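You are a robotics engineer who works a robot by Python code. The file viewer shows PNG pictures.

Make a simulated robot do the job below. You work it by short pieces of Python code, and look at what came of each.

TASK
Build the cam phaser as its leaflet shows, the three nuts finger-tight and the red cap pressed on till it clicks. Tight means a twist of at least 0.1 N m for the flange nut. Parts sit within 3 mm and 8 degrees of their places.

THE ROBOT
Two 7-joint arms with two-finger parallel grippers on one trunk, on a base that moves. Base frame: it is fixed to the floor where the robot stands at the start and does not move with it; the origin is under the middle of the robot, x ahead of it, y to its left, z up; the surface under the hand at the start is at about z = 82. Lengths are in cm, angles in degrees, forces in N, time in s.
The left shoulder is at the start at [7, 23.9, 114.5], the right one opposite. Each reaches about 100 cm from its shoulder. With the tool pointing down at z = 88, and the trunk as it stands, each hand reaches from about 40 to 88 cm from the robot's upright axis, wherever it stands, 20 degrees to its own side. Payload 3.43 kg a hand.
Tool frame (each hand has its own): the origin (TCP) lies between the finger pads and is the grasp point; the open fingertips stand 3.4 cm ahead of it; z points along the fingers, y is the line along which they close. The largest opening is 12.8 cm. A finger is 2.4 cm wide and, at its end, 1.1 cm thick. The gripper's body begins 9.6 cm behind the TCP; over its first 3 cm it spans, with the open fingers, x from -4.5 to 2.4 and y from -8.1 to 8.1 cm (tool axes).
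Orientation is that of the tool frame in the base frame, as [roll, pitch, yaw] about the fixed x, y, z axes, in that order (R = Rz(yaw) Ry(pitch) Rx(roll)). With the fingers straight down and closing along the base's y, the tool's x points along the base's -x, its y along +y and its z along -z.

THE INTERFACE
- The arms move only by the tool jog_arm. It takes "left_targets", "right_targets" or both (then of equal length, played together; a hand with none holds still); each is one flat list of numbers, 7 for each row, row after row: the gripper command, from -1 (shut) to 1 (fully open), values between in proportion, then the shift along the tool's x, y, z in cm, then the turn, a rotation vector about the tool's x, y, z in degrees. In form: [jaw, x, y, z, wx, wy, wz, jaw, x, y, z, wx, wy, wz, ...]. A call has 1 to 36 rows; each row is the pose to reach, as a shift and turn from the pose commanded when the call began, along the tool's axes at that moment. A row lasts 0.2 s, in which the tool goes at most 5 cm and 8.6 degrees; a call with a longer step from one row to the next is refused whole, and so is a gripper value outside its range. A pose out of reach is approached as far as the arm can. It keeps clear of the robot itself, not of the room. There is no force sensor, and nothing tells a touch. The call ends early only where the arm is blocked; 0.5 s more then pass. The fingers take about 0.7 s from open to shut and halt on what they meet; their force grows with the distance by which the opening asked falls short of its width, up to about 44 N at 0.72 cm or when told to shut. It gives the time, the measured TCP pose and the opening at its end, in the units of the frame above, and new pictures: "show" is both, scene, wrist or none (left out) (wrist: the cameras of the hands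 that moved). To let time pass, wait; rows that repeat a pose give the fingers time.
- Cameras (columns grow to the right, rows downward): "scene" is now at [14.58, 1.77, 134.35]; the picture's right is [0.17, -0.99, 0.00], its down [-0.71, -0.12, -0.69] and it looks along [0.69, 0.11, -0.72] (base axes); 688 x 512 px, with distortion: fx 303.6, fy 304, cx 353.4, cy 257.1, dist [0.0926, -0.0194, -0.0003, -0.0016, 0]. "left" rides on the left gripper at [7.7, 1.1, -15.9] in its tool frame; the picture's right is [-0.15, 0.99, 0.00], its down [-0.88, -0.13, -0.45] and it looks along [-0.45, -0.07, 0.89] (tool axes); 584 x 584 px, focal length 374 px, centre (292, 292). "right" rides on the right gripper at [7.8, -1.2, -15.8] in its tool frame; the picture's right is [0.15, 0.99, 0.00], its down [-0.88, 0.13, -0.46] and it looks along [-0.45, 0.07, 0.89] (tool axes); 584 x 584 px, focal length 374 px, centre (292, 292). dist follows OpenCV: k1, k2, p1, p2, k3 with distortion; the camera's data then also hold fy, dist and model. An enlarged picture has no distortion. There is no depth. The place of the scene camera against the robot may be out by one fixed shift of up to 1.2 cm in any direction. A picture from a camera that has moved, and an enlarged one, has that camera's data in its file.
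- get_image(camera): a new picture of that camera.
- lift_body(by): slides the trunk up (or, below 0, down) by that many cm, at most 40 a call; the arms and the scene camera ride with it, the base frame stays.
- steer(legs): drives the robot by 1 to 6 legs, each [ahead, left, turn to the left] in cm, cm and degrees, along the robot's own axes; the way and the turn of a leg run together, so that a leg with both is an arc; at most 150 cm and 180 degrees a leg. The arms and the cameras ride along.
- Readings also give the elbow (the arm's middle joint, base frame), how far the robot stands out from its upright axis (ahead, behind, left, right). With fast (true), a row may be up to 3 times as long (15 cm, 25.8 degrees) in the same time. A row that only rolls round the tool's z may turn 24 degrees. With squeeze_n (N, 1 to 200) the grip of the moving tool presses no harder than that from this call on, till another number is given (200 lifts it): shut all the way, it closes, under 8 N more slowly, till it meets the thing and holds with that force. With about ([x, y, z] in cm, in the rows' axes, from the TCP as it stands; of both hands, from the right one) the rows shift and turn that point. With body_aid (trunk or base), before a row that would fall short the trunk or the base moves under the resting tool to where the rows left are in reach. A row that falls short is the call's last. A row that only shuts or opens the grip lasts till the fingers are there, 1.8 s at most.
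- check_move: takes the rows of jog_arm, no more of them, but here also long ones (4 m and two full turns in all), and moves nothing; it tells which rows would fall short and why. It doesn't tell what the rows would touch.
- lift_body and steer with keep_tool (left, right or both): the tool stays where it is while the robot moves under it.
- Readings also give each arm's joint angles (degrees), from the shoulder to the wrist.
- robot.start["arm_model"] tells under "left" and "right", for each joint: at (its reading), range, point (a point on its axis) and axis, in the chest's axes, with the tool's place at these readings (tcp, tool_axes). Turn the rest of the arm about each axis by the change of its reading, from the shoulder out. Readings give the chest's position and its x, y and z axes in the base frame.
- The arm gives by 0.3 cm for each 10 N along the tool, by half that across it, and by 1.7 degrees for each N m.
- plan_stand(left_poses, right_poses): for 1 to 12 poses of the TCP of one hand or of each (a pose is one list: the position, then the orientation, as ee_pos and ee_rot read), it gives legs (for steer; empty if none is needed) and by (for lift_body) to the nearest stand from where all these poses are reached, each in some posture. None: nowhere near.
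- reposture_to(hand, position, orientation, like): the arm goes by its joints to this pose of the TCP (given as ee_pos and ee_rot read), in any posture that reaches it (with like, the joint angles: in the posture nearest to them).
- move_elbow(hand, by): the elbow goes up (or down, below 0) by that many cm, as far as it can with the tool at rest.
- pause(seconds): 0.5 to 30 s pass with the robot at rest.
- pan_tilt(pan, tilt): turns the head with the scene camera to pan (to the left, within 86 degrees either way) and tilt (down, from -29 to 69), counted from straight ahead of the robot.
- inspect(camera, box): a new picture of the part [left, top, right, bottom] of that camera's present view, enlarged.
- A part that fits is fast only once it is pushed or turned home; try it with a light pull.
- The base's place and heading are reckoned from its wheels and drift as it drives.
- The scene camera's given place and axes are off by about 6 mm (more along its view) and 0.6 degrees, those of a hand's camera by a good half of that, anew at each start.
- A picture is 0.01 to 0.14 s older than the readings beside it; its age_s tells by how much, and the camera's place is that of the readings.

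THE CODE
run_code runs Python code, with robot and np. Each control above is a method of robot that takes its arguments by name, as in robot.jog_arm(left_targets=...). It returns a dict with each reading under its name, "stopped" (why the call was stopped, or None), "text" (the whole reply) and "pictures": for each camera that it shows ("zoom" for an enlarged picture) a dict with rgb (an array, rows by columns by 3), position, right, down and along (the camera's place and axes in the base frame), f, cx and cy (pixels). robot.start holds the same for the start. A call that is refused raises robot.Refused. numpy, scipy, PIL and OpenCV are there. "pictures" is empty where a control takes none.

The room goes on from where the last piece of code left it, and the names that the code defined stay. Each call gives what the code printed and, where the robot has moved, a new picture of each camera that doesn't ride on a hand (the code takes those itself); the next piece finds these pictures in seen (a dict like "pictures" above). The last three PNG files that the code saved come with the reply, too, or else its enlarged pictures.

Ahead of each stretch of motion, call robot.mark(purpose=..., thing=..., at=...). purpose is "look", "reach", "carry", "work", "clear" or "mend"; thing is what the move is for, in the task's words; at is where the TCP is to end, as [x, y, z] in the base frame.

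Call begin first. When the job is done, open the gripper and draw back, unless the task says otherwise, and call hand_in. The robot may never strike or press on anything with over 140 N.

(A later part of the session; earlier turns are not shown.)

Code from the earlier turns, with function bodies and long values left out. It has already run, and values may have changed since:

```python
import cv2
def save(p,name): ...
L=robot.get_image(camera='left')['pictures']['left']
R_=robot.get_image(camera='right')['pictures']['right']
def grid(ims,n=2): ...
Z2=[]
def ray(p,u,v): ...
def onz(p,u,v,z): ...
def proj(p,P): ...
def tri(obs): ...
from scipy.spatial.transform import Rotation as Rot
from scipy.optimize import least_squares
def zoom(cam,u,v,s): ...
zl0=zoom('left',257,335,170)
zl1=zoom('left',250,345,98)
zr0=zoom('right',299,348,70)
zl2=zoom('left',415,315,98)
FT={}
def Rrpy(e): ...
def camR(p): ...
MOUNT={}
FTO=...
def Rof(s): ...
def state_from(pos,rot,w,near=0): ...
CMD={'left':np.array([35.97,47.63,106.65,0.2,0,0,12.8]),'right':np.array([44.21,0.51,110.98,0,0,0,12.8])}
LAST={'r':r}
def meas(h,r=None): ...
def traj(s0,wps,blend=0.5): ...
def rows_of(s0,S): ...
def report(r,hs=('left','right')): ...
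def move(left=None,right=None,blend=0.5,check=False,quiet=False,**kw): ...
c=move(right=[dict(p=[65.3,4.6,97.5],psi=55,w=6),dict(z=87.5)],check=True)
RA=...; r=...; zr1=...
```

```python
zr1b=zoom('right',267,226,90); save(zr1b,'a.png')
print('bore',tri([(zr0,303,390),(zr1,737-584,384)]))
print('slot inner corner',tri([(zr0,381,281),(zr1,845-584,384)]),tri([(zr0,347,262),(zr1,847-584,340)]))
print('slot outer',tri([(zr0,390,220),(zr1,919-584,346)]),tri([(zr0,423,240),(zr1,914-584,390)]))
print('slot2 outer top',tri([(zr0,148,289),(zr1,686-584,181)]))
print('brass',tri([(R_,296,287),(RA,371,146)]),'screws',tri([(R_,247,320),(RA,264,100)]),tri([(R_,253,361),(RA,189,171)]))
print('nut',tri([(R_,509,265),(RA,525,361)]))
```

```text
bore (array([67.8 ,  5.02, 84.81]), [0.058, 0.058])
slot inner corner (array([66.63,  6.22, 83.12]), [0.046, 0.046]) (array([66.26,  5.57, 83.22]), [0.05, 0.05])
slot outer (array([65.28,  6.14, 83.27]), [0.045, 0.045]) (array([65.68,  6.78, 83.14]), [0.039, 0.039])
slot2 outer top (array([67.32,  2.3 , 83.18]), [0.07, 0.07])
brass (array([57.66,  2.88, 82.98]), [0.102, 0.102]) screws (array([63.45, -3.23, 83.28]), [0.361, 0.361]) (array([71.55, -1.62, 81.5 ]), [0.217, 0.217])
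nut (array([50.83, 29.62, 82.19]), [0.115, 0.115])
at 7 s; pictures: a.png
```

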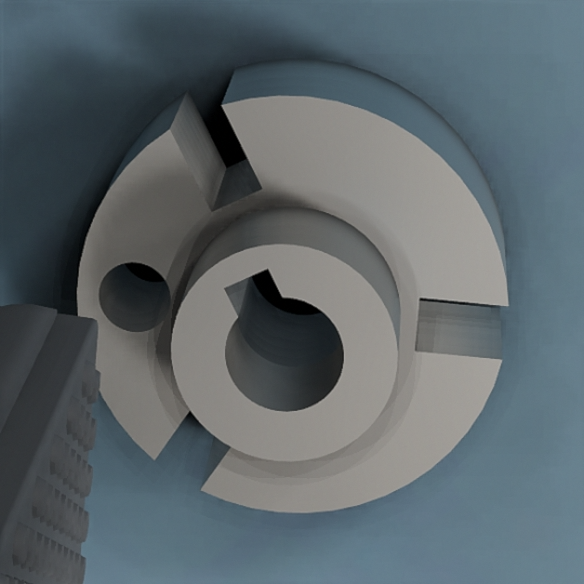

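```python
src = r'''
from scipy.ndimage import map_coordinates, gaussian_filter
def cpose(p,X):
    c=p.get('cam'); R=p.setdefault('_R',camR(p)) if '_R' not in p else p['_R']; o=np.array(p['position'],float)
    k={'left':'L','right':'R','scene':'S'}[c]
    d=np.array([X.get('d'+k+str(i),0.) for i in range(6)])
    key=pkey(p); n=np.array([X.get('n'+key+str(i),0.) for i in range(6)])
    if c!='scene':
        piv=o+R@np.array([0,0,17.7])   # reading noise turns about the TCP
        Rn=Rot.from_rotvec(n[3:],degrees=True).as_matrix(); o=piv+Rn@(o-piv)+n[:3]; R=Rn@R
    else: o=o+n[:3]; R=Rot.from_rotvec(n[3:],degrees=True).as_matrix()@R
    return o+R@d[:3], R@Rot.from_rotvec(d[3:],degrees=True).as_matrix()
def pkey(p): return p['cam'][0]+'%.2f_%.2f_%.2f_'%tuple(p['position'])
def cp(p,X=None):
    o,R=cpose(p,G if X is None else X); q={k:v for k,v in p.items() if k not in('_R',)}
    q.update(position=o,right=R[:,0],down=R[:,1],along=R[:,2]); return q
def toolpose(p,X):
    # tool pose belonging to a hand picture (with its noise term)
    Y={k:v for k,v in X.items() if k[0]=='n'}; o,R=cpose(p,Y); t,Rc=MOUNT[p['cam']]
    Rt=R@Rc.T; return o-Rt@t,Rt
def circ(x,y,z,r,n=48,a0=0,a1=360):
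    a=np.radians(a0+(a1-a0)*(np.arange(n)+.5)/n)
    return np.stack([x+r*np.cos(a),y+r*np.sin(a),z+0*a],1),np.stack([-np.sin(a),np.cos(a),0*a],1)
def seg(A,B,n=6,m=0.12):
    A=np.array(A,float);B=np.array(B,float);t=np.linspace(m,1-m,n)[:,None]
    return A+(B-A)*t,np.repeat([(B-A)/np.linalg.norm(B-A)],n,0)
def loc(x,y,a):
    c,s=np.cos(np.radians(a)),np.sin(np.radians(a))
    return lambda u,v,z:np.array([x+c*u-s*v,y+s*u+c*v,z])
def sil(x,y,z0,z1,r,o,n=6):
    d=np.array([o[0]-x,o[1]-y]);D=np.linalg.norm(d)
    if D<r*1.2: D=r*1.2
    a=np.arctan2(d[1],d[0]);b=np.arccos(r/D)
    return [seg([x+r*np.cos(a+s*b),y+r*np.sin(a+s*b),z0],[x+r*np.cos(a+s*b),y+r*np.sin(a+s*b),z1],n) for s in(1,-1)]
def occl(P,o,cyls):
    hid=np.zeros(len(P),bool)
    for (x,y,r,z0,z1) in cyls:
        d=o-P
        for zz in np.linspace(z0,z1,max(3,int((z1-z0)/0.1))):
            t=(zz-P[:,2])/d[:,2]; Q=P+d*t[:,None]
            hid|=(t>0.0005)&(zz>P[:,2]+0.02)&(np.hypot(Q[:,0]-x,Q[:,1]-y)<r)
    return hid
def fingerhid(P,p,X):
    if p['cam']=='scene' or 'w' not in p: return np.zeros(len(P),bool)
    tp,Rt=toolpose(p,X); o,_=cpose(p,X); Pl=(P-tp)@Rt; ol=(o-tp)@Rt; hid=np.zeros(len(P),bool); w=p['w']/2
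    for zz in np.arange(-12,3.5,0.1):
        t=(zz-Pl[:,2])/(ol[2]-Pl[:,2]); Q=Pl+(ol-Pl)*t[:,None]; ay=abs(Q[:,1])
        if zz>-9.6: hid|=(t>0)&(abs(Q[:,0])<1.28)&(ay>w-0.08)&(ay<w+(1.2 if zz>0 else 2.0))
        else: hid|=(t>0)&(Q[:,0]<2.45)&(Q[:,0]>-4.5)&(ay<8.2)
    return hid
def evalm(p,mf,X):
    q=cp(p,X); cur,cyl=mf(X,q['position'],p)
    P=np.vstack([c[0] for c in cur]);T=np.vstack([c[1] for c in cur]); return q,P,T,cyl
def search(p,mf,X,rng,thr=1.2):
    q,P,T,cyl=evalm(p,mf,X); uv=proj(q,P); t=proj(q,P+0.01*T)-uv; t/=np.linalg.norm(t,axis=1)[:,None]+1e-12; nr=np.stack([-t[:,1],t[:,0]],1)
    H,W=p['rgb'].shape[:2]
    ok=~occl(P,q['position'],cyl)&~fingerhid(P,p,X)&(uv[:,0]>3)&(uv[:,0]<W-3)&(uv[:,1]>3)&(uv[:,1]<H-3)
    if 'mask' in p: ok&=p['mask'](uv)
    if '_g' not in p: p['_g']=[gaussian_filter(np.sqrt(p['rgb'][:,:,c].astype(float)+4)*16,0.8) for c in range(3)]
    s=np.arange(-rng-1,rng+1.01,0.25); g=0
    for c in range(3):
        pr=0
        for k in(-2,0,2):
            pt=uv[:,None,:]+nr[:,None,:]*s[None,:,None]+k*t[:,None,:]-0.5
            pr=pr+map_coordinates(p['_g'][c],[pt[...,1],pt[...,0]],order=1,mode='nearest')/3
        g=g+(pr[:,8:]-pr[:,:-8])**2/4
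    g=np.sqrt(g/3); s=s[4:-4]
    pk=np.zeros_like(g,bool); pk[:,1:-1]=(g[:,1:-1]>=g[:,2:])&(g[:,1:-1]>=g[:,:-2])
    sc=np.sqrt(g)*np.exp(-0.5*(s/(0.8*rng))**2)*pk; i=sc.argmax(1); st=(g*pk)[np.arange(len(i)),i]
    ok&=st>thr
    return dict(ok=ok,uv=uv+nr*s[i][:,None],nr=nr)
def fit(items,X,free,prior={},rngs=(14,7,4,3),extra=None,noise=False,verbose=True,sig=1.5,thr=1.2):
    X=dict(X); free=list(free); prior=dict(prior)
    if noise:
        for key in sorted({pkey(p) for p,_ in items}):
            for i in range(6):
                n='n'+key+str(i); X.setdefault(n,0.); free.append(n); prior[n]=(0,(0.03 if i<3 else 0.08) if key[0]!='s' else (0.7 if i<3 else 0.5))
    for rng in rngs:
        E=[search(p,mf,X,rng,thr) for p,mf in items]
        def res(x,raw=False):
            Y=dict(X);Y.update(zip(free,x));out=[]
            for (p,mf),e in zip(items,E):
                q,P,T,_=evalm(p,mf,Y); d=((proj(q,P)-e['uv'])*e['nr']).sum(1)[e['ok']]
                if raw: out.append(d); continue
                c=max(1.0,rng/4); out.append(np.sign(d)*c*np.sqrt(np.log1p((d/c)**2))/sig)
            if raw: return out
            out.append(np.array([(Y[k]-m)/s for k,(m,s) in prior.items()]))
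            if extra: out.append(np.asarray(extra(Y)))
            return np.concatenate(out)
        sol=least_squares(res,[X[k] for k in free],x_scale='jac',max_nfev=25,diff_step=None)
        X.update(zip(free,sol.x))
    if verbose:
        try: sd=np.sqrt(np.diag(np.linalg.pinv(sol.jac.T@sol.jac)))
        except: sd=np.zeros(len(free))
        print(' '.join('%s=%.3f(%.3f)'%(k,X[k],s) for k,s in zip(free,sd) if k[0]!='n'))
        print('  pts/med px',[(len(d),round(float(np.median(abs(d))),2) if len(d) else 0) for d in res(sol.x,True)])
    return X
def overlay(p,mfs,X,gain=1.0):
    im=np.clip(255*(p['rgb']/255.)**(1/gain),0,255).astype(np.uint8).copy()
    for mf,col in zip(mfs if isinstance(mfs,list) else [mfs],[(255,0,0),(0,255,0),(255,255,0),(0,255,255)]):
        q,P,T,cyl=evalm(p,mf,X); uv=proj(q,P); ok=~occl(P,q['position'],cyl)&~fingerhid(P,p,X)
        for (u,v),k in zip(uv,ok):
            if k and abs(u)<5000 and abs(v)<5000: cv2.circle(im,(int((u-.5)*16),int((v-.5)*16)),16,col,-1,cv2.LINE_AA,4)
    return im
def snap(cam):
    p=robot.get_image(camera=cam)['pictures'][cam]; p['cam']=cam
    if cam!='scene': p['w']=LAST['r'][cam+'_gripper_width']
    return p
def zat(cam,P,size):
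    p=snap(cam); q=cp(p); u,v=proj(q,P); D=(np.array(P)-q['position'])@q['along']
    z=zoom(cam,u,v,min(584 if cam!='scene' else 688,max(40,size*p['f']/D)))
    if cam!='scene': z['w']=p['w']
    return z
def tipres(Y):
    out=[]
    for h,k in(('left','L'),('right','R')):
        t,Rc=MOUNT[h]; d=np.array([Y.get('d'+k+str(i),0.) for i in range(6)]); o=t+Rc@d[:3]; R=Rc@Rot.from_rotvec(d[3:],degrees=True).as_matrix()
        Ps=[]
        for p,u,v,sx,sy in FTO[h]:
            r_=R@np.array([(u-p['cx'])/p['f'],(v-p['cy'])/p['f'],1]); Ps.append(o+r_*(3.4-o[2])/r_[2])
        Ps=np.array(Ps); out+=[Ps[:,0].mean()/0.03,Ps[:,1].mean()/0.02,((Ps[2:,1].mean()-Ps[:2,1].mean())-12.86)/0.06,(Ps[2:,0].mean()-Ps[:2,0].mean())/0.03]
    return out
'''
exec(src)
G={'d%s%d'%(k,i):0. for k in 'LRS' for i in range(6)}
CAMPR={'d%s%d'%(k,i):(0,0.2 if i<2 else 0.3 if i==2 else 0.25) for k in 'LR' for i in range(6)}
for z in (zr0,): z['w']=12.8
for z in (zr1,zr1b): z['w']=6.0
for z in (zl0,zl1,zl2): z['w']=12.8
RA['cam']='right';L['cam']='left';R_['cam']='right'
def m_rotor(X,o,p):
    x,y,z,a=X['ro_x'],X['ro_y'],X['ro_z'],X['ro_a']; zb=z+X['ro_hb']; zt=z+X['ro_ht']; R=X['ro_R']; C=[]
    for k in range(3):
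        C.append(circ(x,y,zb,R,20,a+120*k+9,a+120*k+111)); f=loc(x,y,a+120*k); s=X['ro_sw']/2; si=X['ro_si']
        C+=[seg(f(si,s,zb),f(R,s,zb),5),seg(f(si,-s,zb),f(R,-s,zb),5),seg(f(si,-s,zb),f(si,s,zb),3,.25)]
    if not X.get('ro_nobot'): C.append(circ(x,y,z,R,48))
    C+=[circ(x,y,zt,X['ro_Rh'],48),circ(x,y,zt,X['ro_rb'],24,a+30,a+330)]
    f=loc(x,y,a); s=X['ro_kw']/2; ko=X['ro_ko']
    C+=[seg(f(.62,s,zt),f(ko,s,zt),3,.2),seg(f(.62,-s,zt),f(ko,-s,zt),3,.2),seg(f(ko,-s,zt),f(ko,s,zt),4,.2)]
    c=loc(x,y,a+60)(X['ro_pd'],0,zb); C.append(circ(c[0],c[1],zb,X['ro_pr'],20))
    return C,[(x,y,R-.02,z,zb),(x,y,X['ro_Rh']-.02,zb,zt)]
q=cp(zr1b); c0=onz(q,284,354,84.8); k0=onz(q,246,279,84.8); print(c0,np.degrees(np.arctan2(*(k0-c0)[1::-1])))
G.update(ro_x=67.78,ro_y=5.0,ro_z=81.2,ro_a=np.degrees(np.arctan2(*(k0-c0)[1::-1])),ro_hb=2.0,ro_ht=3.6,ro_R=2.7,ro_Rh=1.35,ro_rb=0.7,ro_sw=0.68,ro_si=1.62,ro_kw=0.58,ro_ko=1.0,ro_pd=2.05,ro_pr=0.45)
RO=[k for k in G if k[:3]=='ro_']
X=fit([(zr1b,m_rotor)],G,[k for k in RO if k not in('ro_z','ro_hb','ro_ht')])
X=fit([(zr1b,m_rotor),(zr0,m_rotor)],X,RO+['dR%d'%i for i in range(6)],CAMPR,extra=tipres,noise=True)
save(grid([overlay(zr1b,m_rotor,X),overlay(zr0,m_rotor,X)]),'a.png')
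```

```text
[67.8   4.98 84.8 ] -92.03954659898405
ro_x=67.782(0.003) ro_y=4.964(0.003) ro_a=-92.182(0.090) ro_R=2.771(0.003) ro_Rh=1.400(0.006) ro_rb=0.749(0.007) ro_sw=0.714(0.008) ro_si=1.606(0.008) ro_kw=0.532(0.022) ro_ko=1.025(0.010) ro_pd=2.033(0.007) ro_pr=0.457(0.005)
  pts/med px [(191, 0.3)]
ro_x=67.653(0.050) ro_y=4.962(0.048) ro_z=81.901(0.111) ro_a=-92.487(0.142) ro_hb=2.134(0.016) ro_ht=3.789(0.018) ro_R=2.698(0.007) ro_Rh=1.350(0.004) ro_rb=0.705(0.004) ro_sw=0.696(0.007) ro_si=1.561(0.008) ro_kw=0.572(0.013) ro_ko=1.027(0.008) ro_pd=1.979(0.008) ro_pr=0.445(0.004) dR0=0.137(0.042) dR1=0.023(0.042) dR2=0.034(0.088) dR3=-0.344(0.088) dR4=-0.189(0.090) dR5=0.223(0.097)
  pts/med px [(206, 0.11), (202, 0.21)]
at 7 s; pictures: a.png
```

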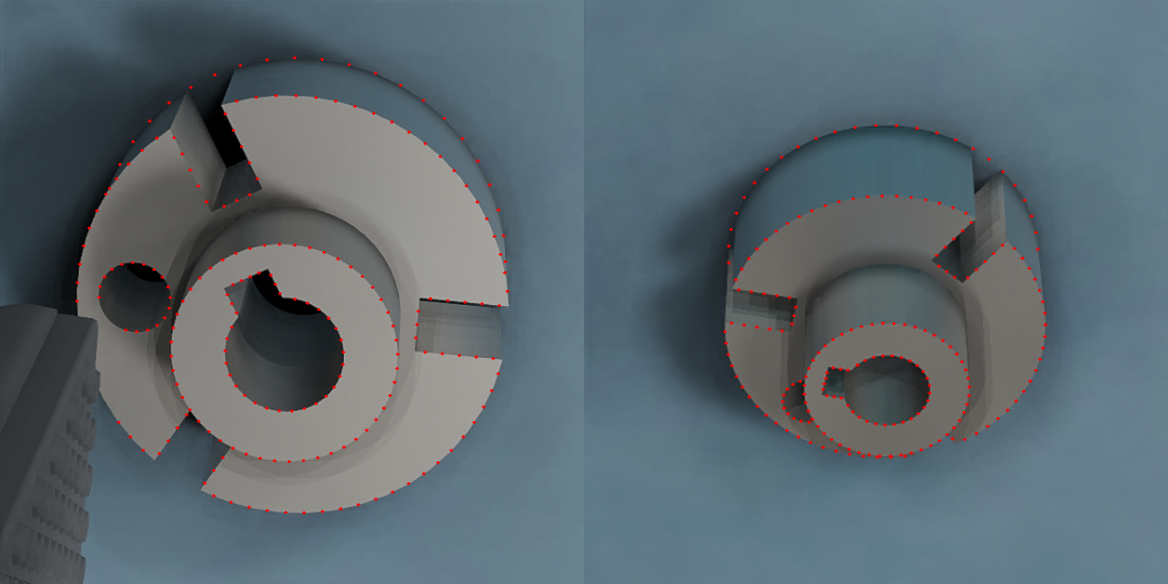

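```python
G.update(X)
def err(h): return meas(h)-CMD[h]
e=err('right')
robot.mark(purpose='reach',thing='rotor',at=[67.65,4.96,87.75])
tp=np.array([67.65,4.96,87.8])-e[:3]
r=move(right=[dict(p=tp+[0,0,3.5],psi=52,w=4.6,v=14,tilt=-e[4:6]*0.7),dict(p=tp,v=7)])
zr2=zat('right',[67.65,4.96,84.5],7.5)
X=fit([(zr1b,m_rotor),(zr0,m_rotor),(zr2,m_rotor)],G,RO+['dR%d'%i for i in range(6)],CAMPR,extra=tipres,noise=True,rngs=(20,10,5,3))
save(overlay(zr2,m_rotor,X),'a.png')
def intool(p,P,X=None):
    tp,Rt=toolpose(p,X or G); return Rt.T@(np.array(P)-tp)
print(intool(zr2,[X['ro_x'],X['ro_y'],X['ro_z']+X['ro_hb']],X))
```

```text
right meas [67.7   5.22 87.69 52.1   0.11  0.3   4.6 ] err [-0.1   0.04 -0.03  0.1  -0.11  0.36] J [86.8, 4.7, -89.0, 69.2, -93.1, 89.4, -167.6]
t 9.0 stopped None chest [0.37, 0.31, 114.38]
ro_x=67.661(0.038) ro_y=4.932(0.041) ro_z=81.942(0.093) ro_a=-92.468(0.125) ro_hb=2.133(0.015) ro_ht=3.785(0.016) ro_R=2.695(0.005) ro_Rh=1.348(0.003) ro_rb=0.706(0.003) ro_sw=0.696(0.005) ro_si=1.560(0.006) ro_kw=0.572(0.010) ro_ko=1.026(0.006) ro_pd=1.978(0.006) ro_pr=0.445(0.004) dR0=0.161(0.037) dR1=0.024(0.039) dR2=0.046(0.087) dR3=-0.345(0.075) dR4=-0.247(0.077) dR5=0.236(0.093)
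  pts/med px [(207, 0.13), (203, 0.12), (184, 0.16)]
[ 0.09 -0.09  3.8 ]
at 9 s; pictures: scene, a.png
```

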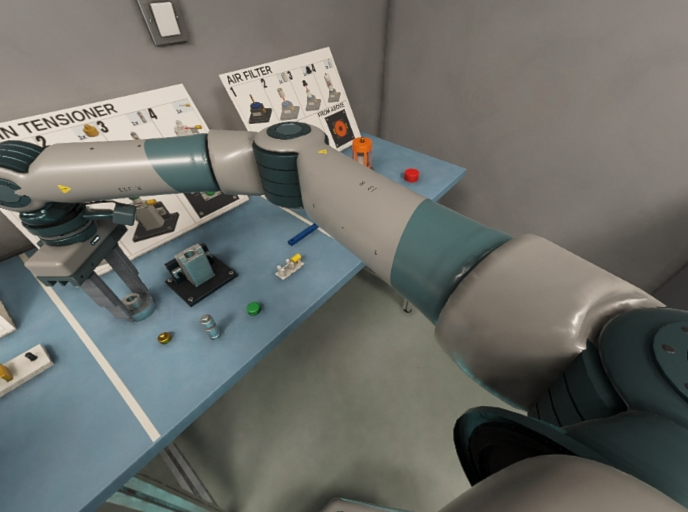

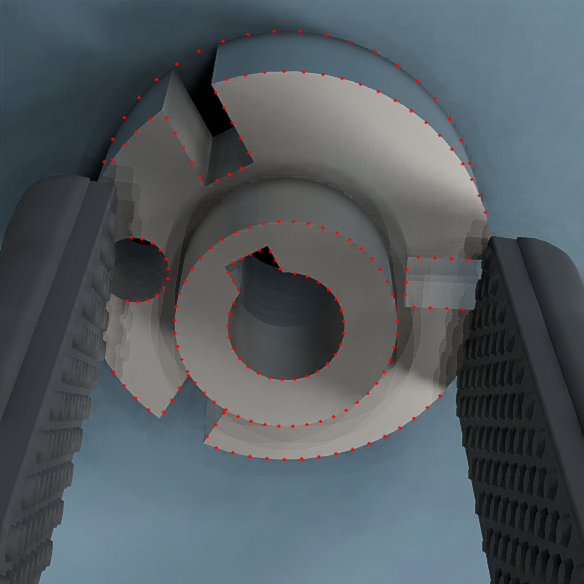

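```python
G.update(X)
S3=snap('scene'); zc=zoom('scene',400,172,100); save(zc,'a.png')
print('cap',onz(S3,411,176,83))
for p,m in [(zr0,[44.23,0.51,110.99,0,0,0]),(zr1b,[65.15,4.38,97.58,55.2,-0.3,0.09]),(zr2,meas('right'))]:
    tp,Rt=toolpose(p,{}); print(state_from(tp,Rot.from_matrix(Rt).as_euler('xyz',degrees=True),0),np.array(m))
    print('   noise',np.array([G['n'+pkey(p)+str(i)] for i in range(6)]))
    Rm=Rof(m); print('   mount',Rm.T@(np.array(p['position'])-np.array(m[:3])))
print(MOUNT)
```

```text
cap [ 70.68 -74.36  83.  ]
[ 44.23   0.5  110.99  -0.04  -0.     0.04   0.  ] [ 44.23   0.51 110.99   0.     0.     0.  ]
   noise [ 0.01  0.    0.01 -0.01 -0.08  0.02]
   mount [  7.71  -1.14 -15.82]
[65.19  4.47 97.57 55.11 -0.08  0.1   0.  ] [65.15  4.38 97.58 55.2  -0.3   0.09]
   noise [ 0.   -0.02  0.01 -0.04 -0.   -0.  ]
   mount [  7.68  -1.15 -15.78]
[67.67  5.02 87.9  52.22  0.31  0.17  0.  ] [67.7   5.22 87.69 52.1   0.11  0.3   4.6 ]
   noise [-0.01  0.02 -0.02 -0.    0.01 -0.03]
   mount [  7.96  -1.27 -15.98]
{'left': (array([  7.81,   1.22, -15.88]), array([[-0.15, -0.88, -0.45],
       [ 0.99, -0.13, -0.07],
       [ 0.  , -0.45,  0.89]])), 'right': (array([  7.72,  -1.14, -15.81]), array([[ 0.15, -0.88, -0.45],
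       [ 0.99,  0.13,  0.06],
       [ 0.  , -0.45,  0.89]]))}
at 9 s; pictures: a.png
```

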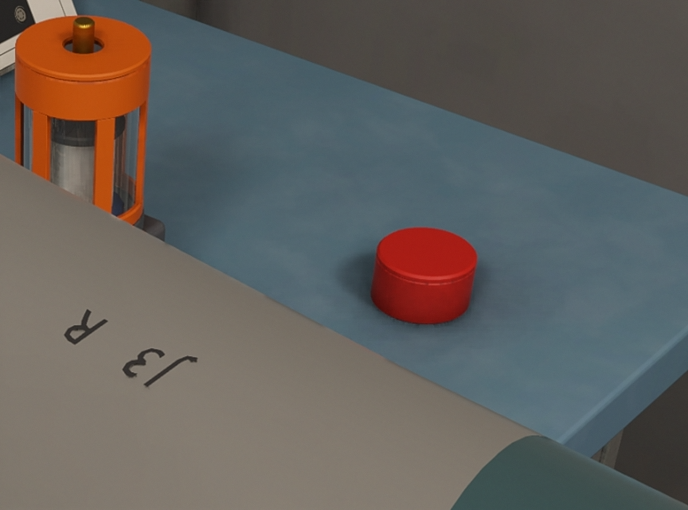

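```python
def grip(h,w,**kw):
    s=CMD[h].copy(); s[6]=w
    r=robot.jog_arm(**{h+'_targets':rows_of(CMD[h],[s])},**kw); CMD[h]=s; LAST['r']=r; report(r,[h]); return r
def tstate(p,X={}):
    tp,Rt=toolpose(p,X); return state_from(tp,Rot.from_matrix(Rt).as_euler('xyz',degrees=True),p.get('w',0),CMD[p['cam']][3])
r=grip('right',0)
zr3=zat('right',[67.65,4.96,84.5],7.5); print(tstate(zr3))
X=fit([(zr3,m_rotor)],G,['ro_x','ro_y','ro_z','ro_a'],rngs=(20,10,5,3))
save(overlay(zr3,m_rotor,X),'a.png')
print(intool(zr3,[X['ro_x'],X['ro_y'],X['ro_z']+X['ro_hb']],X))
```

```text
right meas [67.71  5.2  87.68 52.1   0.18  0.24  2.6 ] err [-0.09  0.02 -0.04  0.1  -0.03  0.3 ] J [86.8, 4.7, -89.0, 69.2, -93.1, 89.3, -167.6]
t 9.6 stopped None chest [0.39, 0.32, 114.38]
[67.69  5.   87.88 52.2   0.34  0.18  2.6 ]
ro_x=67.608(0.004) ro_y=4.926(0.006) ro_z=81.984(0.019) ro_a=-92.543(0.140)
  pts/med px [(132, 0.2)]
[0.12 0.   3.76]
at 10 s; pictures: scene, a.png
```

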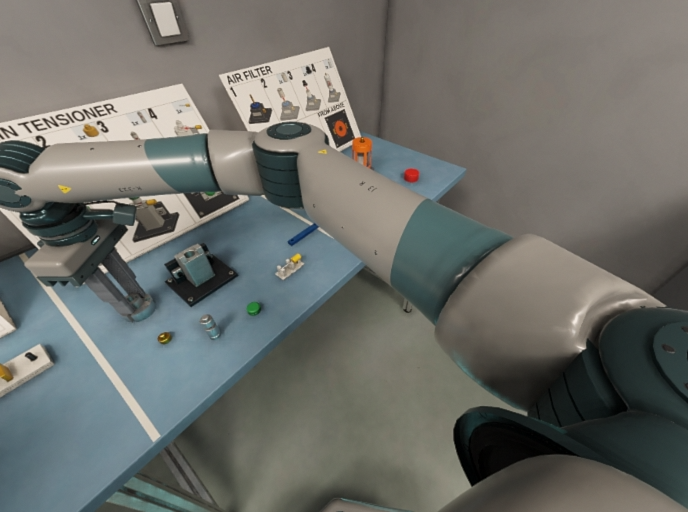

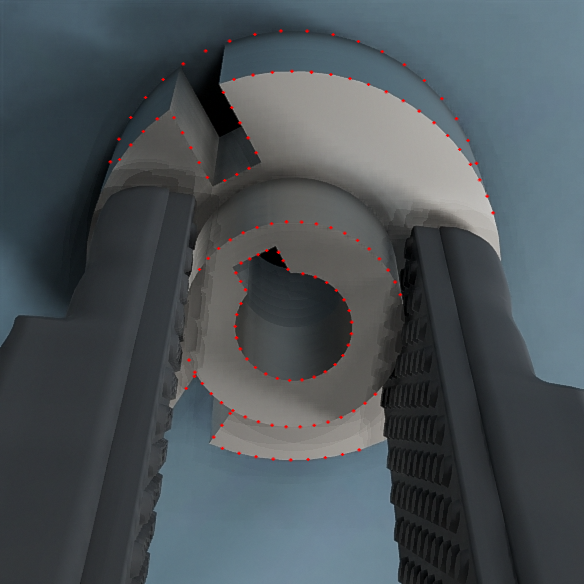

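```python
def hold(p,X,pre):
    tp,Rt=toolpose(p,X); s=tstate(p,X)
    return dict(t=Rt.T@(np.array([X[pre+'x'],X[pre+'y'],X[pre+'z']])-tp),a=X.get(pre+'a',0)-s[3])
H_rot=hold(zr3,X,'ro_'); print(H_rot)
robot.mark(purpose='carry',thing='rotor',at=[54.8,42.2,100])
r=move(right=[dict(d=[0,0,6],v=14),dict(p=[61,4.5,101],psi=-36)])
r=robot.pan_tilt(pan=6,tilt=48)
def base(r=None):
    return np.array((r or LAST['r'])['robot x, y, heading'])
def drive(x,y,th,**kw):
    b0=base(); d=Rot.from_euler('z',-b0[2],degrees=True).apply([x-b0[0],y-b0[1],0])[:2]; t=np.radians(th-b0[2])
    if abs(t)>1e-3:
        V=np.array([[np.sin(t),-(1-np.cos(t))],[1-np.cos(t),np.sin(t)]])/t; d=np.linalg.solve(V,d)
    r=robot.steer(legs=[[float(d[0]),float(d[1]),float(np.degrees(t))]],**kw); LAST['r']=r; b1=base()
    Rz=Rot.from_euler('z',b1[2]-b0[2],degrees=True)
    for h in CMD:
        s=CMD[h]; s[:3]=Rz.apply(s[:3]-[b0[0],b0[1],0])+[b1[0],b1[1],0]; s[3]+=b1[2]-b0[2]; s[4:6]=Rz.apply([s[4],s[5],0])[:2]
    print('base',b1); report(r); return r
r=drive(-2.4,25.1,12.4); print(r['text'])
p=snap('right'); q=snap('left'); save(grid([p['rgb'],q['rgb']]),'a.png')
```

```text
{'t': array([ 0.12, -0.01,  5.89]), 'a': np.float64(-144.74811556353373)}
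right meas [ 60.95   4.26 101.1  -35.8    0.14   0.02   2.6 ] err [-0.05 -0.24  0.1   0.2  -0.07  0.08] J [97.3, 9.2, -84.1, 84.6, -83.5, 97.3, -68.0]
t 13.2 stopped None chest [0.38, 0.31, 114.38]
base [-2.86 25.12 12.6 ]
left meas [ 22.13  79.47 106.59  12.7   -0.12   0.08  12.84] err [ 0.78 -0.25 -0.06 -0.2  -0.12  0.08] J [14.2, 118.9, -6.9, 127.8, 117.7, -79.8, 30.0]
right meas [ 55.86  42.55 101.2  -23.2    0.17   0.14   0.02] err [ 0.61 -0.6   0.2   0.1  -0.05  0.16] J [97.2, 9.2, -84.2, 84.6, -83.5, 97.3, -68.0]
t 17.4 stopped None chest [-2.24, 25.35, 114.26]
clock: 17.4
left_ee_pos: [22.13, 79.47, 106.59]
left_ee_rot: [-179.9, -0.1, -167.3]
left_gripper_width: 12.84
left_joint angles: [14.2, 118.9, -6.9, 127.8, 117.7, -79.8, 30.0]
left_elbow: [-10.98, 86.42, 135.1]
right_ee_pos: [55.86, 42.55, 101.2]
right_ee_rot: [179.9, -0.2, 156.8]
right_gripper_width: 0.02
right_joint angles: [97.2, 9.2, -84.2, 84.6, -83.5, 97.3, -68.0]
right_elbow: [51.4, 9.14, 120.2]
trunk travel left (down, up): [-62.4, 31.6]
robot x, y, heading: [-2.86, 25.12, 12.6]
stands out: [66.7, 29.9, 70.5, 34.2]
chest position: [-2.24, 25.35, 114.26]
chest axes: [[0.976, 0.2179, -0.0033], [-0.2179, 0.976, -0.0015], [0.0029, 0.0022, 1.0]]
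head pan, tilt: [6.0, 48.1]
at 17 s; pictures: scene, a.png
```

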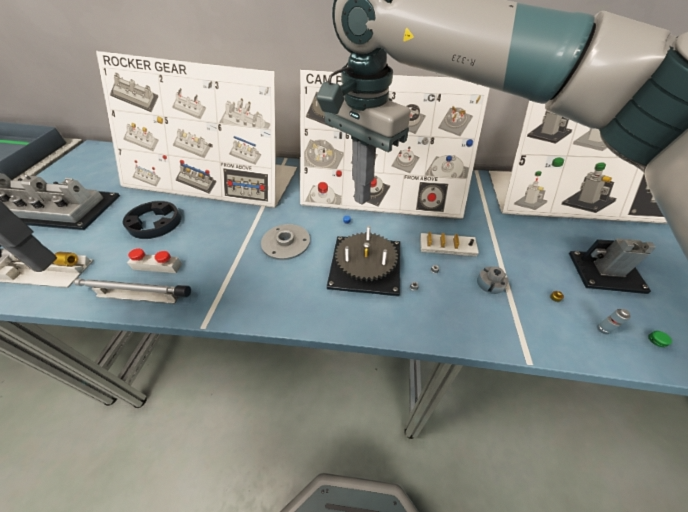

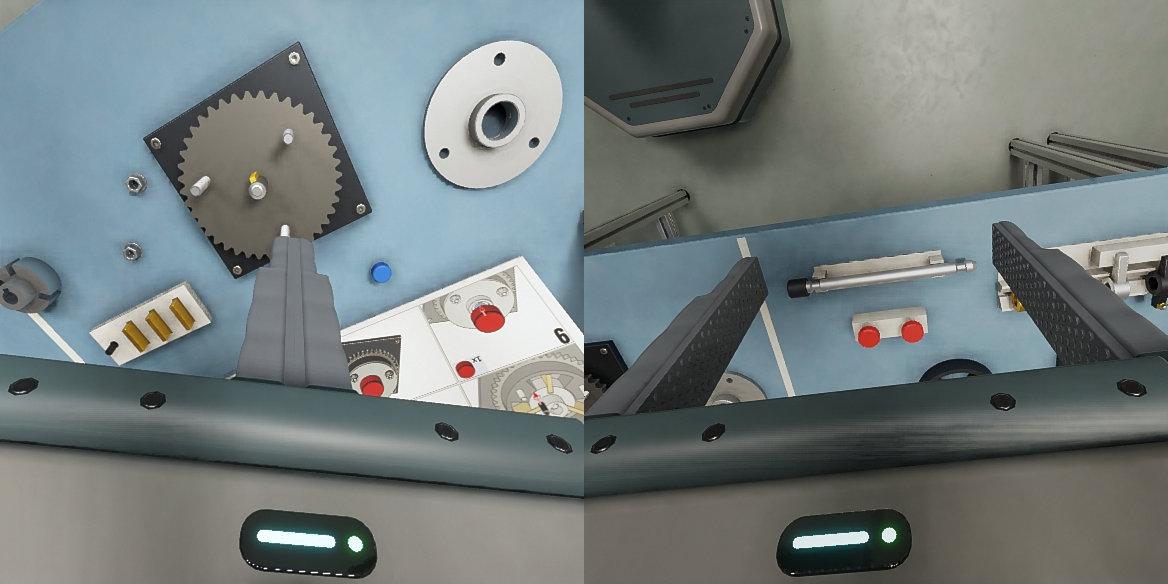

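```python
S4=snap('scene'); R4=snap('right'); L4=snap('left')
za=zoom('scene',492,279,70); zb=zoom('right',45,285,90); zb['w']=0; zc=zoom('scene',500,285,260); zd=zoom('right',290,255,90)
save(grid([za['rgb'],zb['rgb'],zc['rgb'],zd['rgb']]),'a.png')
```

```text
at 17 s; pictures: a.png
```

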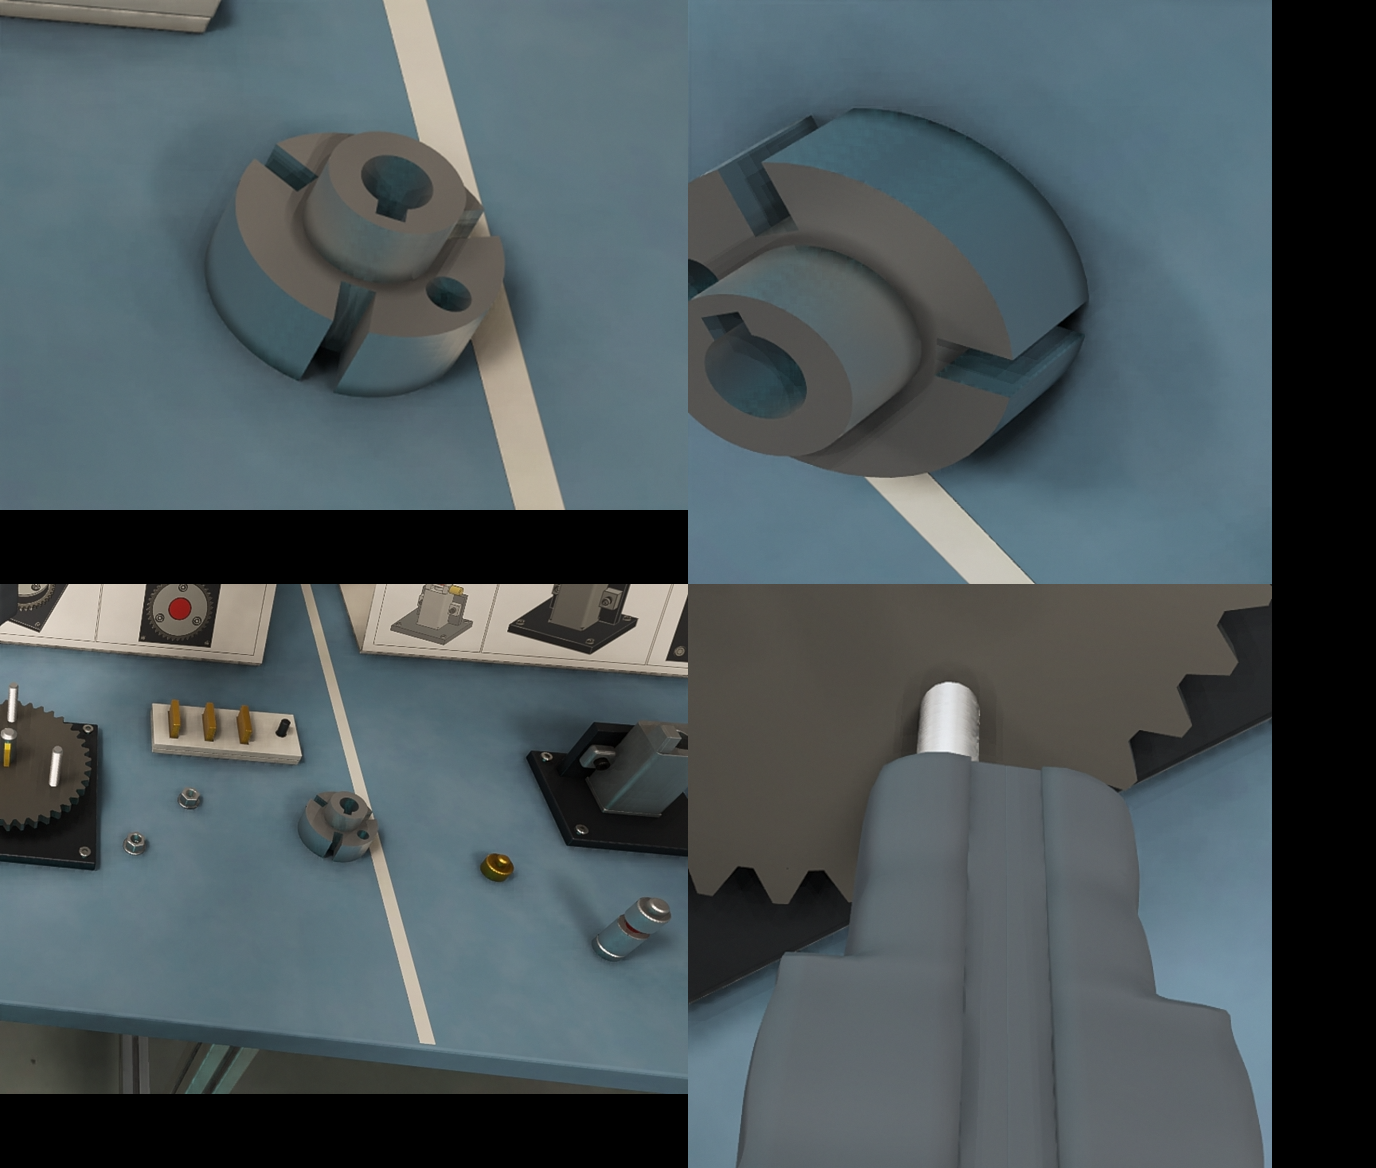

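```python
def sync(h):
    p=snap(h); s=tstate(p); w=CMD[h][6]; CMD[h]=s; CMD[h][6]=w; print(h,s)
sync('left'); sync('right')
def cerr(h):
    e=tstate(snap(h))-CMD[h]; return e[:6]
pr1=zoom('right',258,160,250); pr1['w']=0
pr2=zoom('right',250,170,125); pr2['w']=0
ps1=zoom('scene',365,262,100)
save(grid([pr1['rgb'],pr2['rgb'],ps1['rgb'],zl1['rgb']]),'a.png')
q=cp(zb); c0=onz(q,755-688,375,85.72); k0=onz(q,720-688,316,85.72); print(c0,np.degrees(np.arctan2(*(k0-c0)[1::-1])))
X=dict(G); X.update(ro_x=c0[0],ro_y=c0[1],ro_a=np.degrees(np.arctan2(*(k0-c0)[1::-1])))
X=fit([(zb,m_rotor)],X,['ro_x','ro_y','ro_a'],rngs=(20,10,5,3)); ROT2=X
print(onz(cp(za),397,179,85.72))
```

```text
left [ 22.21  79.5  106.62  12.9   -0.15   0.04  12.8 ]
right [ 55.84  42.63 101.19 -23.17   0.13  -0.08   0.  ]
[57.54 14.54 85.72] 174.92970435138676
ro_x=57.567(0.003) ro_y=14.543(0.003) ro_a=174.485(0.161)
  pts/med px [(162, 0.22)]
[57.61 14.5  85.72]
at 17 s; pictures: a.png
```

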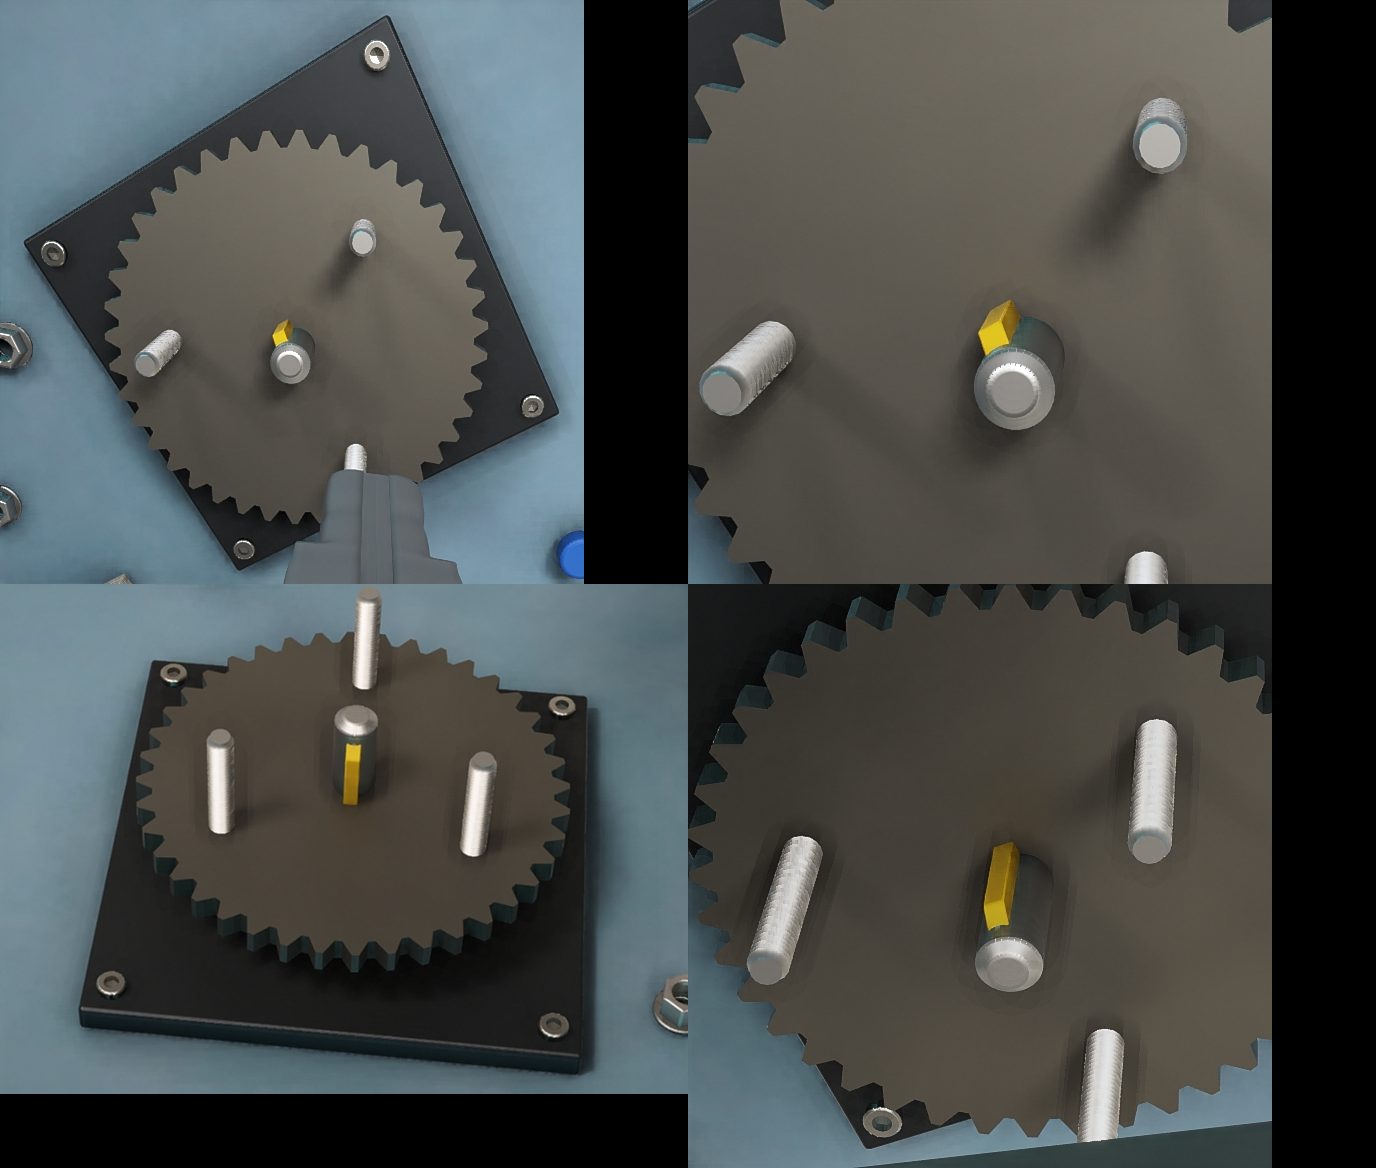

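```python
a1=cp(pr1);a2=cp(pr2);a3=cp(ps1)
pts={'shaft':[(a2,1015-688,391),(a3,356,715-584)],'studL':[(a2,1160-688,146),(a3,220,736-584)],'studR':[(a2,722-688,393),(a3,483,759-584)],
'studRb':[(a2,771-688,345),(a3,474,847-584)],'studBb':[(a2,1147-688,571),(a3,365,682-584)],
'scFL':[(a1,377,55),(a3,111,983-584)],'scFR':[(a1,53,254),(a3,554,1024-584)],'scBR':[(a1,244,550),(a3,561,705-584)],'scBL':[(a1,533,406),(a3,173,672-584)],
'cFL':[(a1,388,15),(a3,81,1011-584)],'cFR':[(a1,24,242),(a3,582,1056-584)],'keyT':[(a2,988-688,327),(a3,353,756-584)],'tooth':[(a1,184,178),(a3,353,958-584)],'tooth2':[(a1,300,130),(a3,200,905-584)]}
for k,o in pts.items(): print(k,*tri(o))
```

```text
shaft [53.49 40.69 89.03] [0.008, 0.008]
studL [50.55 43.9  89.97] [0.048, 0.048]
studR [52.2  36.51 89.86] [0.017, 0.017]
studRb [52.21 36.46 85.99] [0.029, 0.029]
studBb [57.75 41.59 86.11] [0.007, 0.007]
scFL [45.7  45.7  83.46] [0.097, 0.097]
scFR [48.55 32.83 83.35] [0.042, 0.042]
scBR [61.33 35.68 83.52] [0.003, 0.003]
scBL [58.36 48.45 83.82] [0.035, 0.035]
cFL [44.7  46.32 83.06] [0.074, 0.074]
cFR [47.92 31.83 83.  ] [0.009, 0.009]
keyT [52.57 40.47 88.25] [0.012, 0.012]
tooth [47.49 38.72 85.42] [0.112, 0.112]
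tooth2 [47.11 43.05 86.62] [0.334, 0.334]
at 17 s; pictures: none, as the robot has not moved
```

```python
def mk_ph(pre='ph_',parts='tsk',occ=None):
    def m(X,o,p):
        x,y,a=X[pre+'x'],X[pre+'y'],X[pre+'a']; z=X[pre+'z']; f=loc(x,y,a); C=[]; cy=[(x,y,X['P_rr'],z-.8,z)]
        if 't' in parts:
            for k in range(40):
                g=loc(x,y,a+9*k); rt,rr,wt,wr=X['P_rt'],X['P_rr'],X['P_wt'],X['P_wr']
                for s in(1,-1): C.append(seg(g(rr,s*wr,z),g(rt,s*wt,z),1,.5))
        if 's' in parts:
            for u in(1,-1):
                for v in(1,-1):
                    c=f(u*X['P_sc'],v*X['P_sc'],z+X['P_zs']); C.append(circ(*c,X['P_rsc'],12))
        for k in range(3):
            c=loc(x,y,a+60+120*k)(X['P_ds'],0,z+X['P_hs'])
            if 'k' in parts or 'u' in parts:
                C.append(circ(*c,X['P_rst'],12)); C+=sil(c[0],c[1],X.get('P_zlo',0)+z+0.1,c[2]-.2,X['P_rs'],o,6)
            cy.append((c[0],c[1],X['P_rs']-.04,z,c[2]-.1))
        if 'k' in parts:
            zt=z+X['P_hc']; C.append(circ(x,y,zt-X['P_ch'],X['P_rc'],24)); C+=sil(x,y,z+.2,zt-.4,X['P_rc'],o,4)
            zk=z+X['P_hk']; s=X['P_kw']/2; ko=X['P_ko']
            C+=[seg(f(.7,s,zk),f(ko,s,zk),2,.3),seg(f(.7,-s,zk),f(ko,-s,zk),2,.3),seg(f(ko,-s,zk),f(ko,s,zk),3,.25),seg(f(ko,-s,z),f(ko,s,z),3,.25)]
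            cy.append((x,y,X['P_rc']-.05,z,zt-.3))
        if occ: cy+=occ(X)
        return C,cy
    return m
m_ph=mk_ph()
G.update(ph_x=53.49,ph_y=40.68,ph_a=192.4,ph_z=86.0,P_rr=6.05,P_rt=6.55,P_wt=0.13,P_wr=0.38,P_sc=6.55,P_zs=-2.6,P_rsc=0.45,P_ds=4.36,P_hs=3.9,P_rst=0.29,P_rs=0.38,P_hc=3.05,P_ch=0.25,P_rc=0.62,P_hk=2.25,P_kw=0.4,P_ko=0.92)
PP=[k for k in G if k[:2]=='P_' and k not in('P_rr','P_rt','P_hc')]
X=fit([(pr1,m_ph),(pr2,m_ph)],G,['ph_x','ph_y','ph_a','P_wt','P_wr','P_sc','P_ds','P_rsc','P_rst','P_rs','P_rc','P_kw','P_ko'],rngs=(8,5,3))
X=fit([(pr1,m_ph),(pr2,m_ph),(ps1,m_ph)],X,['ph_x','ph_y','ph_a']+PP,rngs=(10,6,4,3),noise=True)
save(grid([overlay(pr1,m_ph,X),overlay(pr2,m_ph,X),overlay(ps1,m_ph,X)]),'a.png')
```

```text
ph_x=53.518(0.004) ph_y=40.648(0.004) ph_a=192.546(0.040) P_wt=35381855.343(20746.578) P_wr=-35384556.354(20676.516) P_sc=6.552(0.010) P_ds=4.351(0.006) P_rsc=0.420(0.010) P_rst=0.295(0.005) P_rs=0.391(0.004) P_rc=0.639(0.004) P_kw=0.422(0.033) P_ko=0.958(0.014)
  pts/med px [(144, 0.32), (89, 0.31)]
<string>:93: RuntimeWarning: invalid value encountered in sqrt
ph_x=53.522(0.035) ph_y=40.633(0.035) ph_a=192.534(0.092) P_wt=29227252735715.297(0.000) P_wr=-5274564458097.281(nan) P_sc=6.553(0.014) P_zs=-2.581(0.051) P_rsc=0.432(0.006) P_ds=4.364(0.009) P_hs=3.830(0.043) P_rst=0.295(0.004) P_rs=0.392(0.004) P_ch=0.360(0.046) P_rc=0.641(0.004) P_hk=1.945(0.051) P_kw=0.431(0.024) P_ko=0.947(0.013)
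  pts/med px [(139, 0.25), (87, 0.21), (149, 0.24)]
at 17 s; pictures: a.png
```

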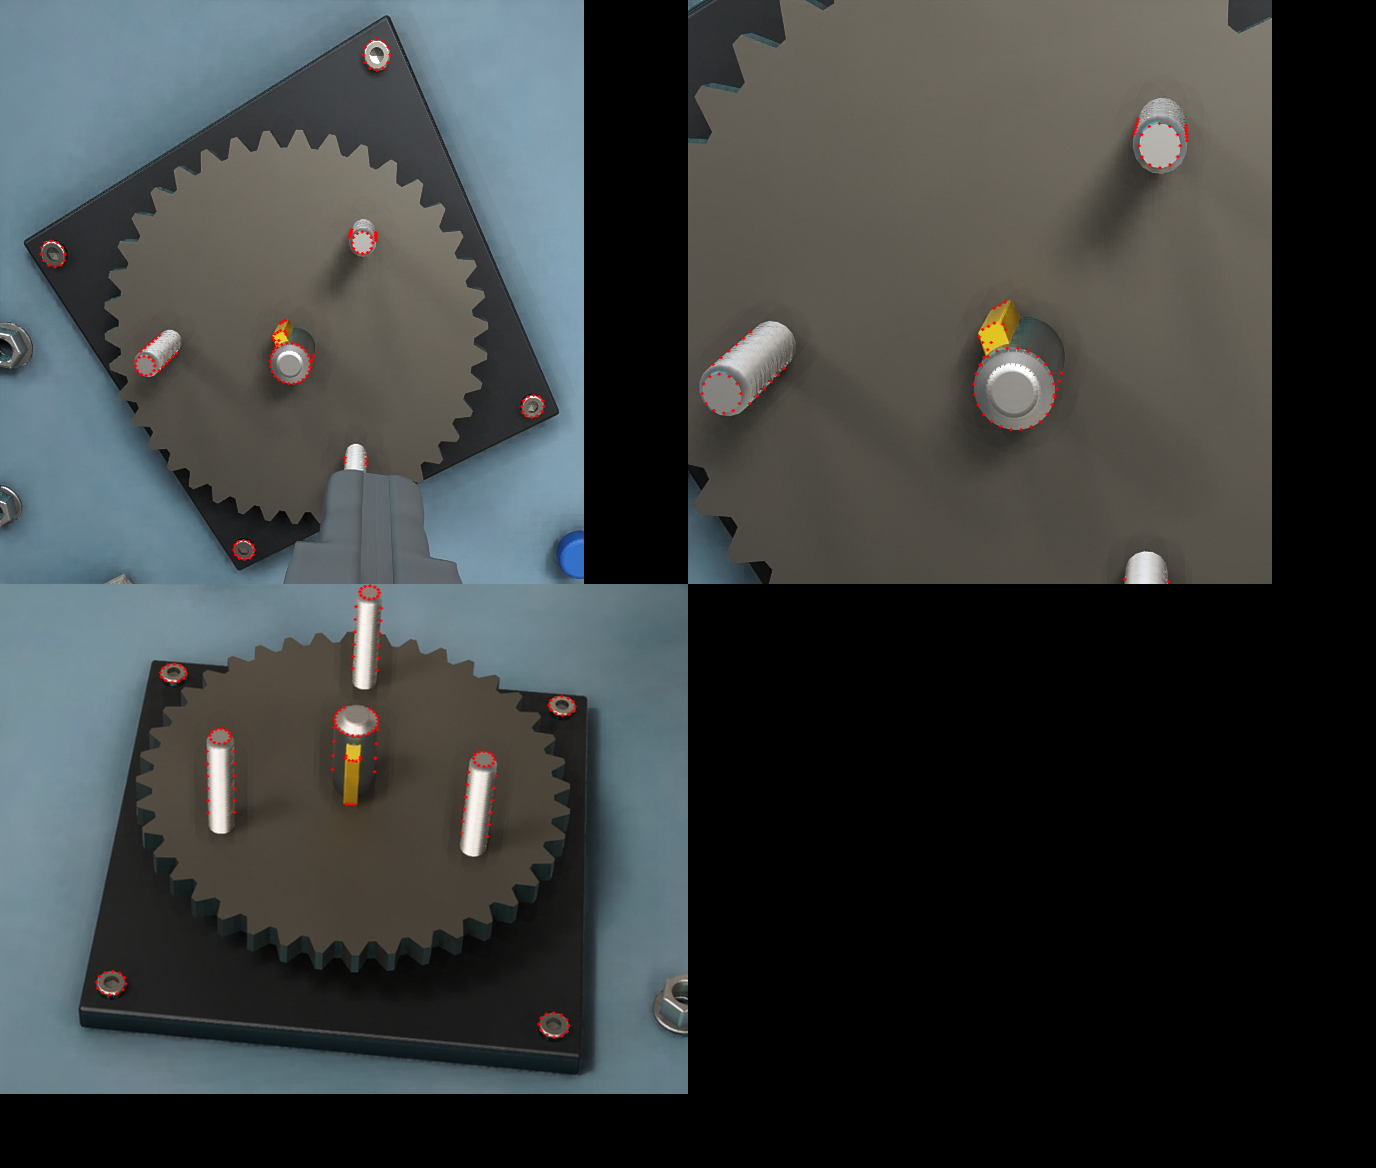

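```python
def mk_ph(pre='ph_',parts='tskp',occ=None):
    def m(X,o,p):
        x,y,a=X[pre+'x'],X[pre+'y'],X[pre+'a']; z=X[pre+'z']; f=loc(x,y,a); C=[]; cy=[(x,y,X['P_rr']-.02,z-.8,z)]
        if 't' in parts:
            rt,rr,wt,wr=X['P_rt'],X['P_rr'],X['P_wt'],X['P_wr']
            an=np.radians(a+9*np.arange(40)); eu=np.stack([np.cos(an),np.sin(an),0*an],1); ev=np.stack([-np.sin(an),np.cos(an),0*an],1); c=np.array([x,y,z])
            for s in(1,-1):
                for t in(.3,.7):
                    T=eu*(rt-rr)+ev*s*(wt-wr); C.append((c+eu*rr+ev*s*wr+T*t,T/np.linalg.norm(T[0])))
            C.append((c+eu*rt,ev))
        if 's' in parts:
            for u in(1,-1):
                for v in(1,-1):
                    c=f(u*X['P_sc'],v*X['P_sc'],z+X['P_zs']); C.append(circ(*c,X['P_rsc'],12))
        if 'p' in parts:
            hp=X['P_hp']; C.append(seg(f(hp,-hp,z+X['P_zb']),f(hp,hp,z+X['P_zb']),14,.05))
        for k in range(3):
            c=loc(x,y,a+60+120*k)(X['P_ds'],0,z+X['P_hs'])
            if 'k' in parts or 'u' in parts:
                C.append(circ(*c,X['P_rst'],12)); C+=sil(c[0],c[1],X.get('zlo',0)+z+0.1,c[2]-.2,X['P_rs'],o,6)
            if 'k' in parts:
                b=np.degrees(np.arctan2(o[1]-c[1],o[0]-c[0])); C.append(circ(c[0],c[1],z,X['P_rs'],5,b-60,b+60))
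            cy.append((c[0],c[1],X['P_rs']-.04,z,c[2]-.1))
        if 'k' in parts:
            zt=z+X['P_hc']; C.append(circ(x,y,zt-X['P_ch'],X['P_rc'],24)); C+=sil(x,y,z+.2,zt-.4,X['P_rc'],o,4)
            zk=z+X['P_hk']; s=X['P_kw']/2; ko=X['P_ko']
            C+=[seg(f(.7,s,zk),f(ko,s,zk),2,.3),seg(f(.7,-s,zk),f(ko,-s,zk),2,.3),seg(f(ko,-s,zk),f(ko,s,zk),3,.25),seg(f(ko,-s,z),f(ko,s,z),3,.25)]
            cy.append((x,y,X['P_rc']-.05,z,zt-.3))
        if occ: cy+=occ(X)
        return C,cy
    return m
m_ph=mk_ph(); m_p0=mk_ph('p0_')
X.update(P_wt=.13,P_wr=.38,P_hp=7.42,P_zb=-4.06)
print(np.hypot(*(onz(a1,300,130,86)[:2]-[X['ph_x'],X['ph_y']])),np.hypot(*(onz(a1,284,146,86)[:2]-[X['ph_x'],X['ph_y']])))
c0=onz(zl1,905-584,381,89.0); print(c0); X.update(p0_x=c0[0],p0_y=c0[1],p0_a=192.4,p0_z=86.0)
X['P_rt']=np.hypot(*(onz(a1,300,130,86)[:2]-[X['ph_x'],X['ph_y']])); X['P_rr']=np.hypot(*(onz(a1,284,146,86)[:2]-[X['ph_x'],X['ph_y']]))
X=fit([(zl0,m_p0),(zl1,m_p0)],X,['p0_x','p0_y','p0_a','p0_z'],rngs=(8,5,3))
PP=[k for k in X if k[:2]=='P_' and k not in('P_rr','P_hc','P_hp')]
def ex(Y): return tipres(Y)+[(Y['ph_z']+Y['P_zb']-81.95)/0.1,(Y['p0_z']-Y['ph_z'])/0.05]
DL=['dL%d'%i for i in range(6)];DR=['dR%d'%i for i in range(6)]
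X=fit([(pr1,m_ph),(pr2,m_ph),(ps1,m_ph),(zl0,m_p0),(zl1,m_p0)],X,['ph_x','ph_y','ph_a','ph_z','p0_x','p0_y','p0_a','p0_z']+PP+DL,CAMPR,extra=ex,rngs=(6,4,3),noise=True)
save(grid([overlay(pr1,m_ph,X),overlay(zl0,m_p0,X),overlay(ps1,m_ph,X),overlay(zl1,m_p0,X)]),'a.png')
```

```text
6.626293282845922 6.1750461919426956
[52.84 40.88 89.  ]
p0_x=53.124(0.021) p0_y=40.803(0.008) p0_a=192.443(0.043) p0_z=85.749(0.031)
  pts/med px [(273, 1.11), (146, 0.88)]
ph_x=53.550(0.035) ph_y=40.615(0.034) ph_a=192.533(0.087) ph_z=85.799(0.049) p0_x=53.292(0.067) p0_y=40.749(0.061) p0_a=192.681(0.149) p0_z=85.780(0.064) P_rt=6.667(0.013) P_wt=0.160(0.012) P_wr=0.358(0.013) P_sc=6.585(0.011) P_zs=-2.571(0.015) P_rsc=0.436(0.005) P_ds=4.386(0.007) P_hs=3.875(0.014) P_rst=0.296(0.004) P_rs=0.389(0.003) P_ch=0.322(0.013) P_rc=0.645(0.003) P_hk=1.979(0.024) P_kw=0.431(0.020) P_ko=0.946(0.009) P_zb=-3.811(0.030) dL0=0.029(0.046) dL1=0.056(0.046) dL2=-0.026(0.065) dL3=0.003(0.102) dL4=-0.066(0.110) dL5=-0.205(0.106)
  pts/med px [(249, 0.31), (119, 0.29), (282, 0.3), (270, 0.4), (187, 0.42)]
at 17 s; pictures: a.png
```

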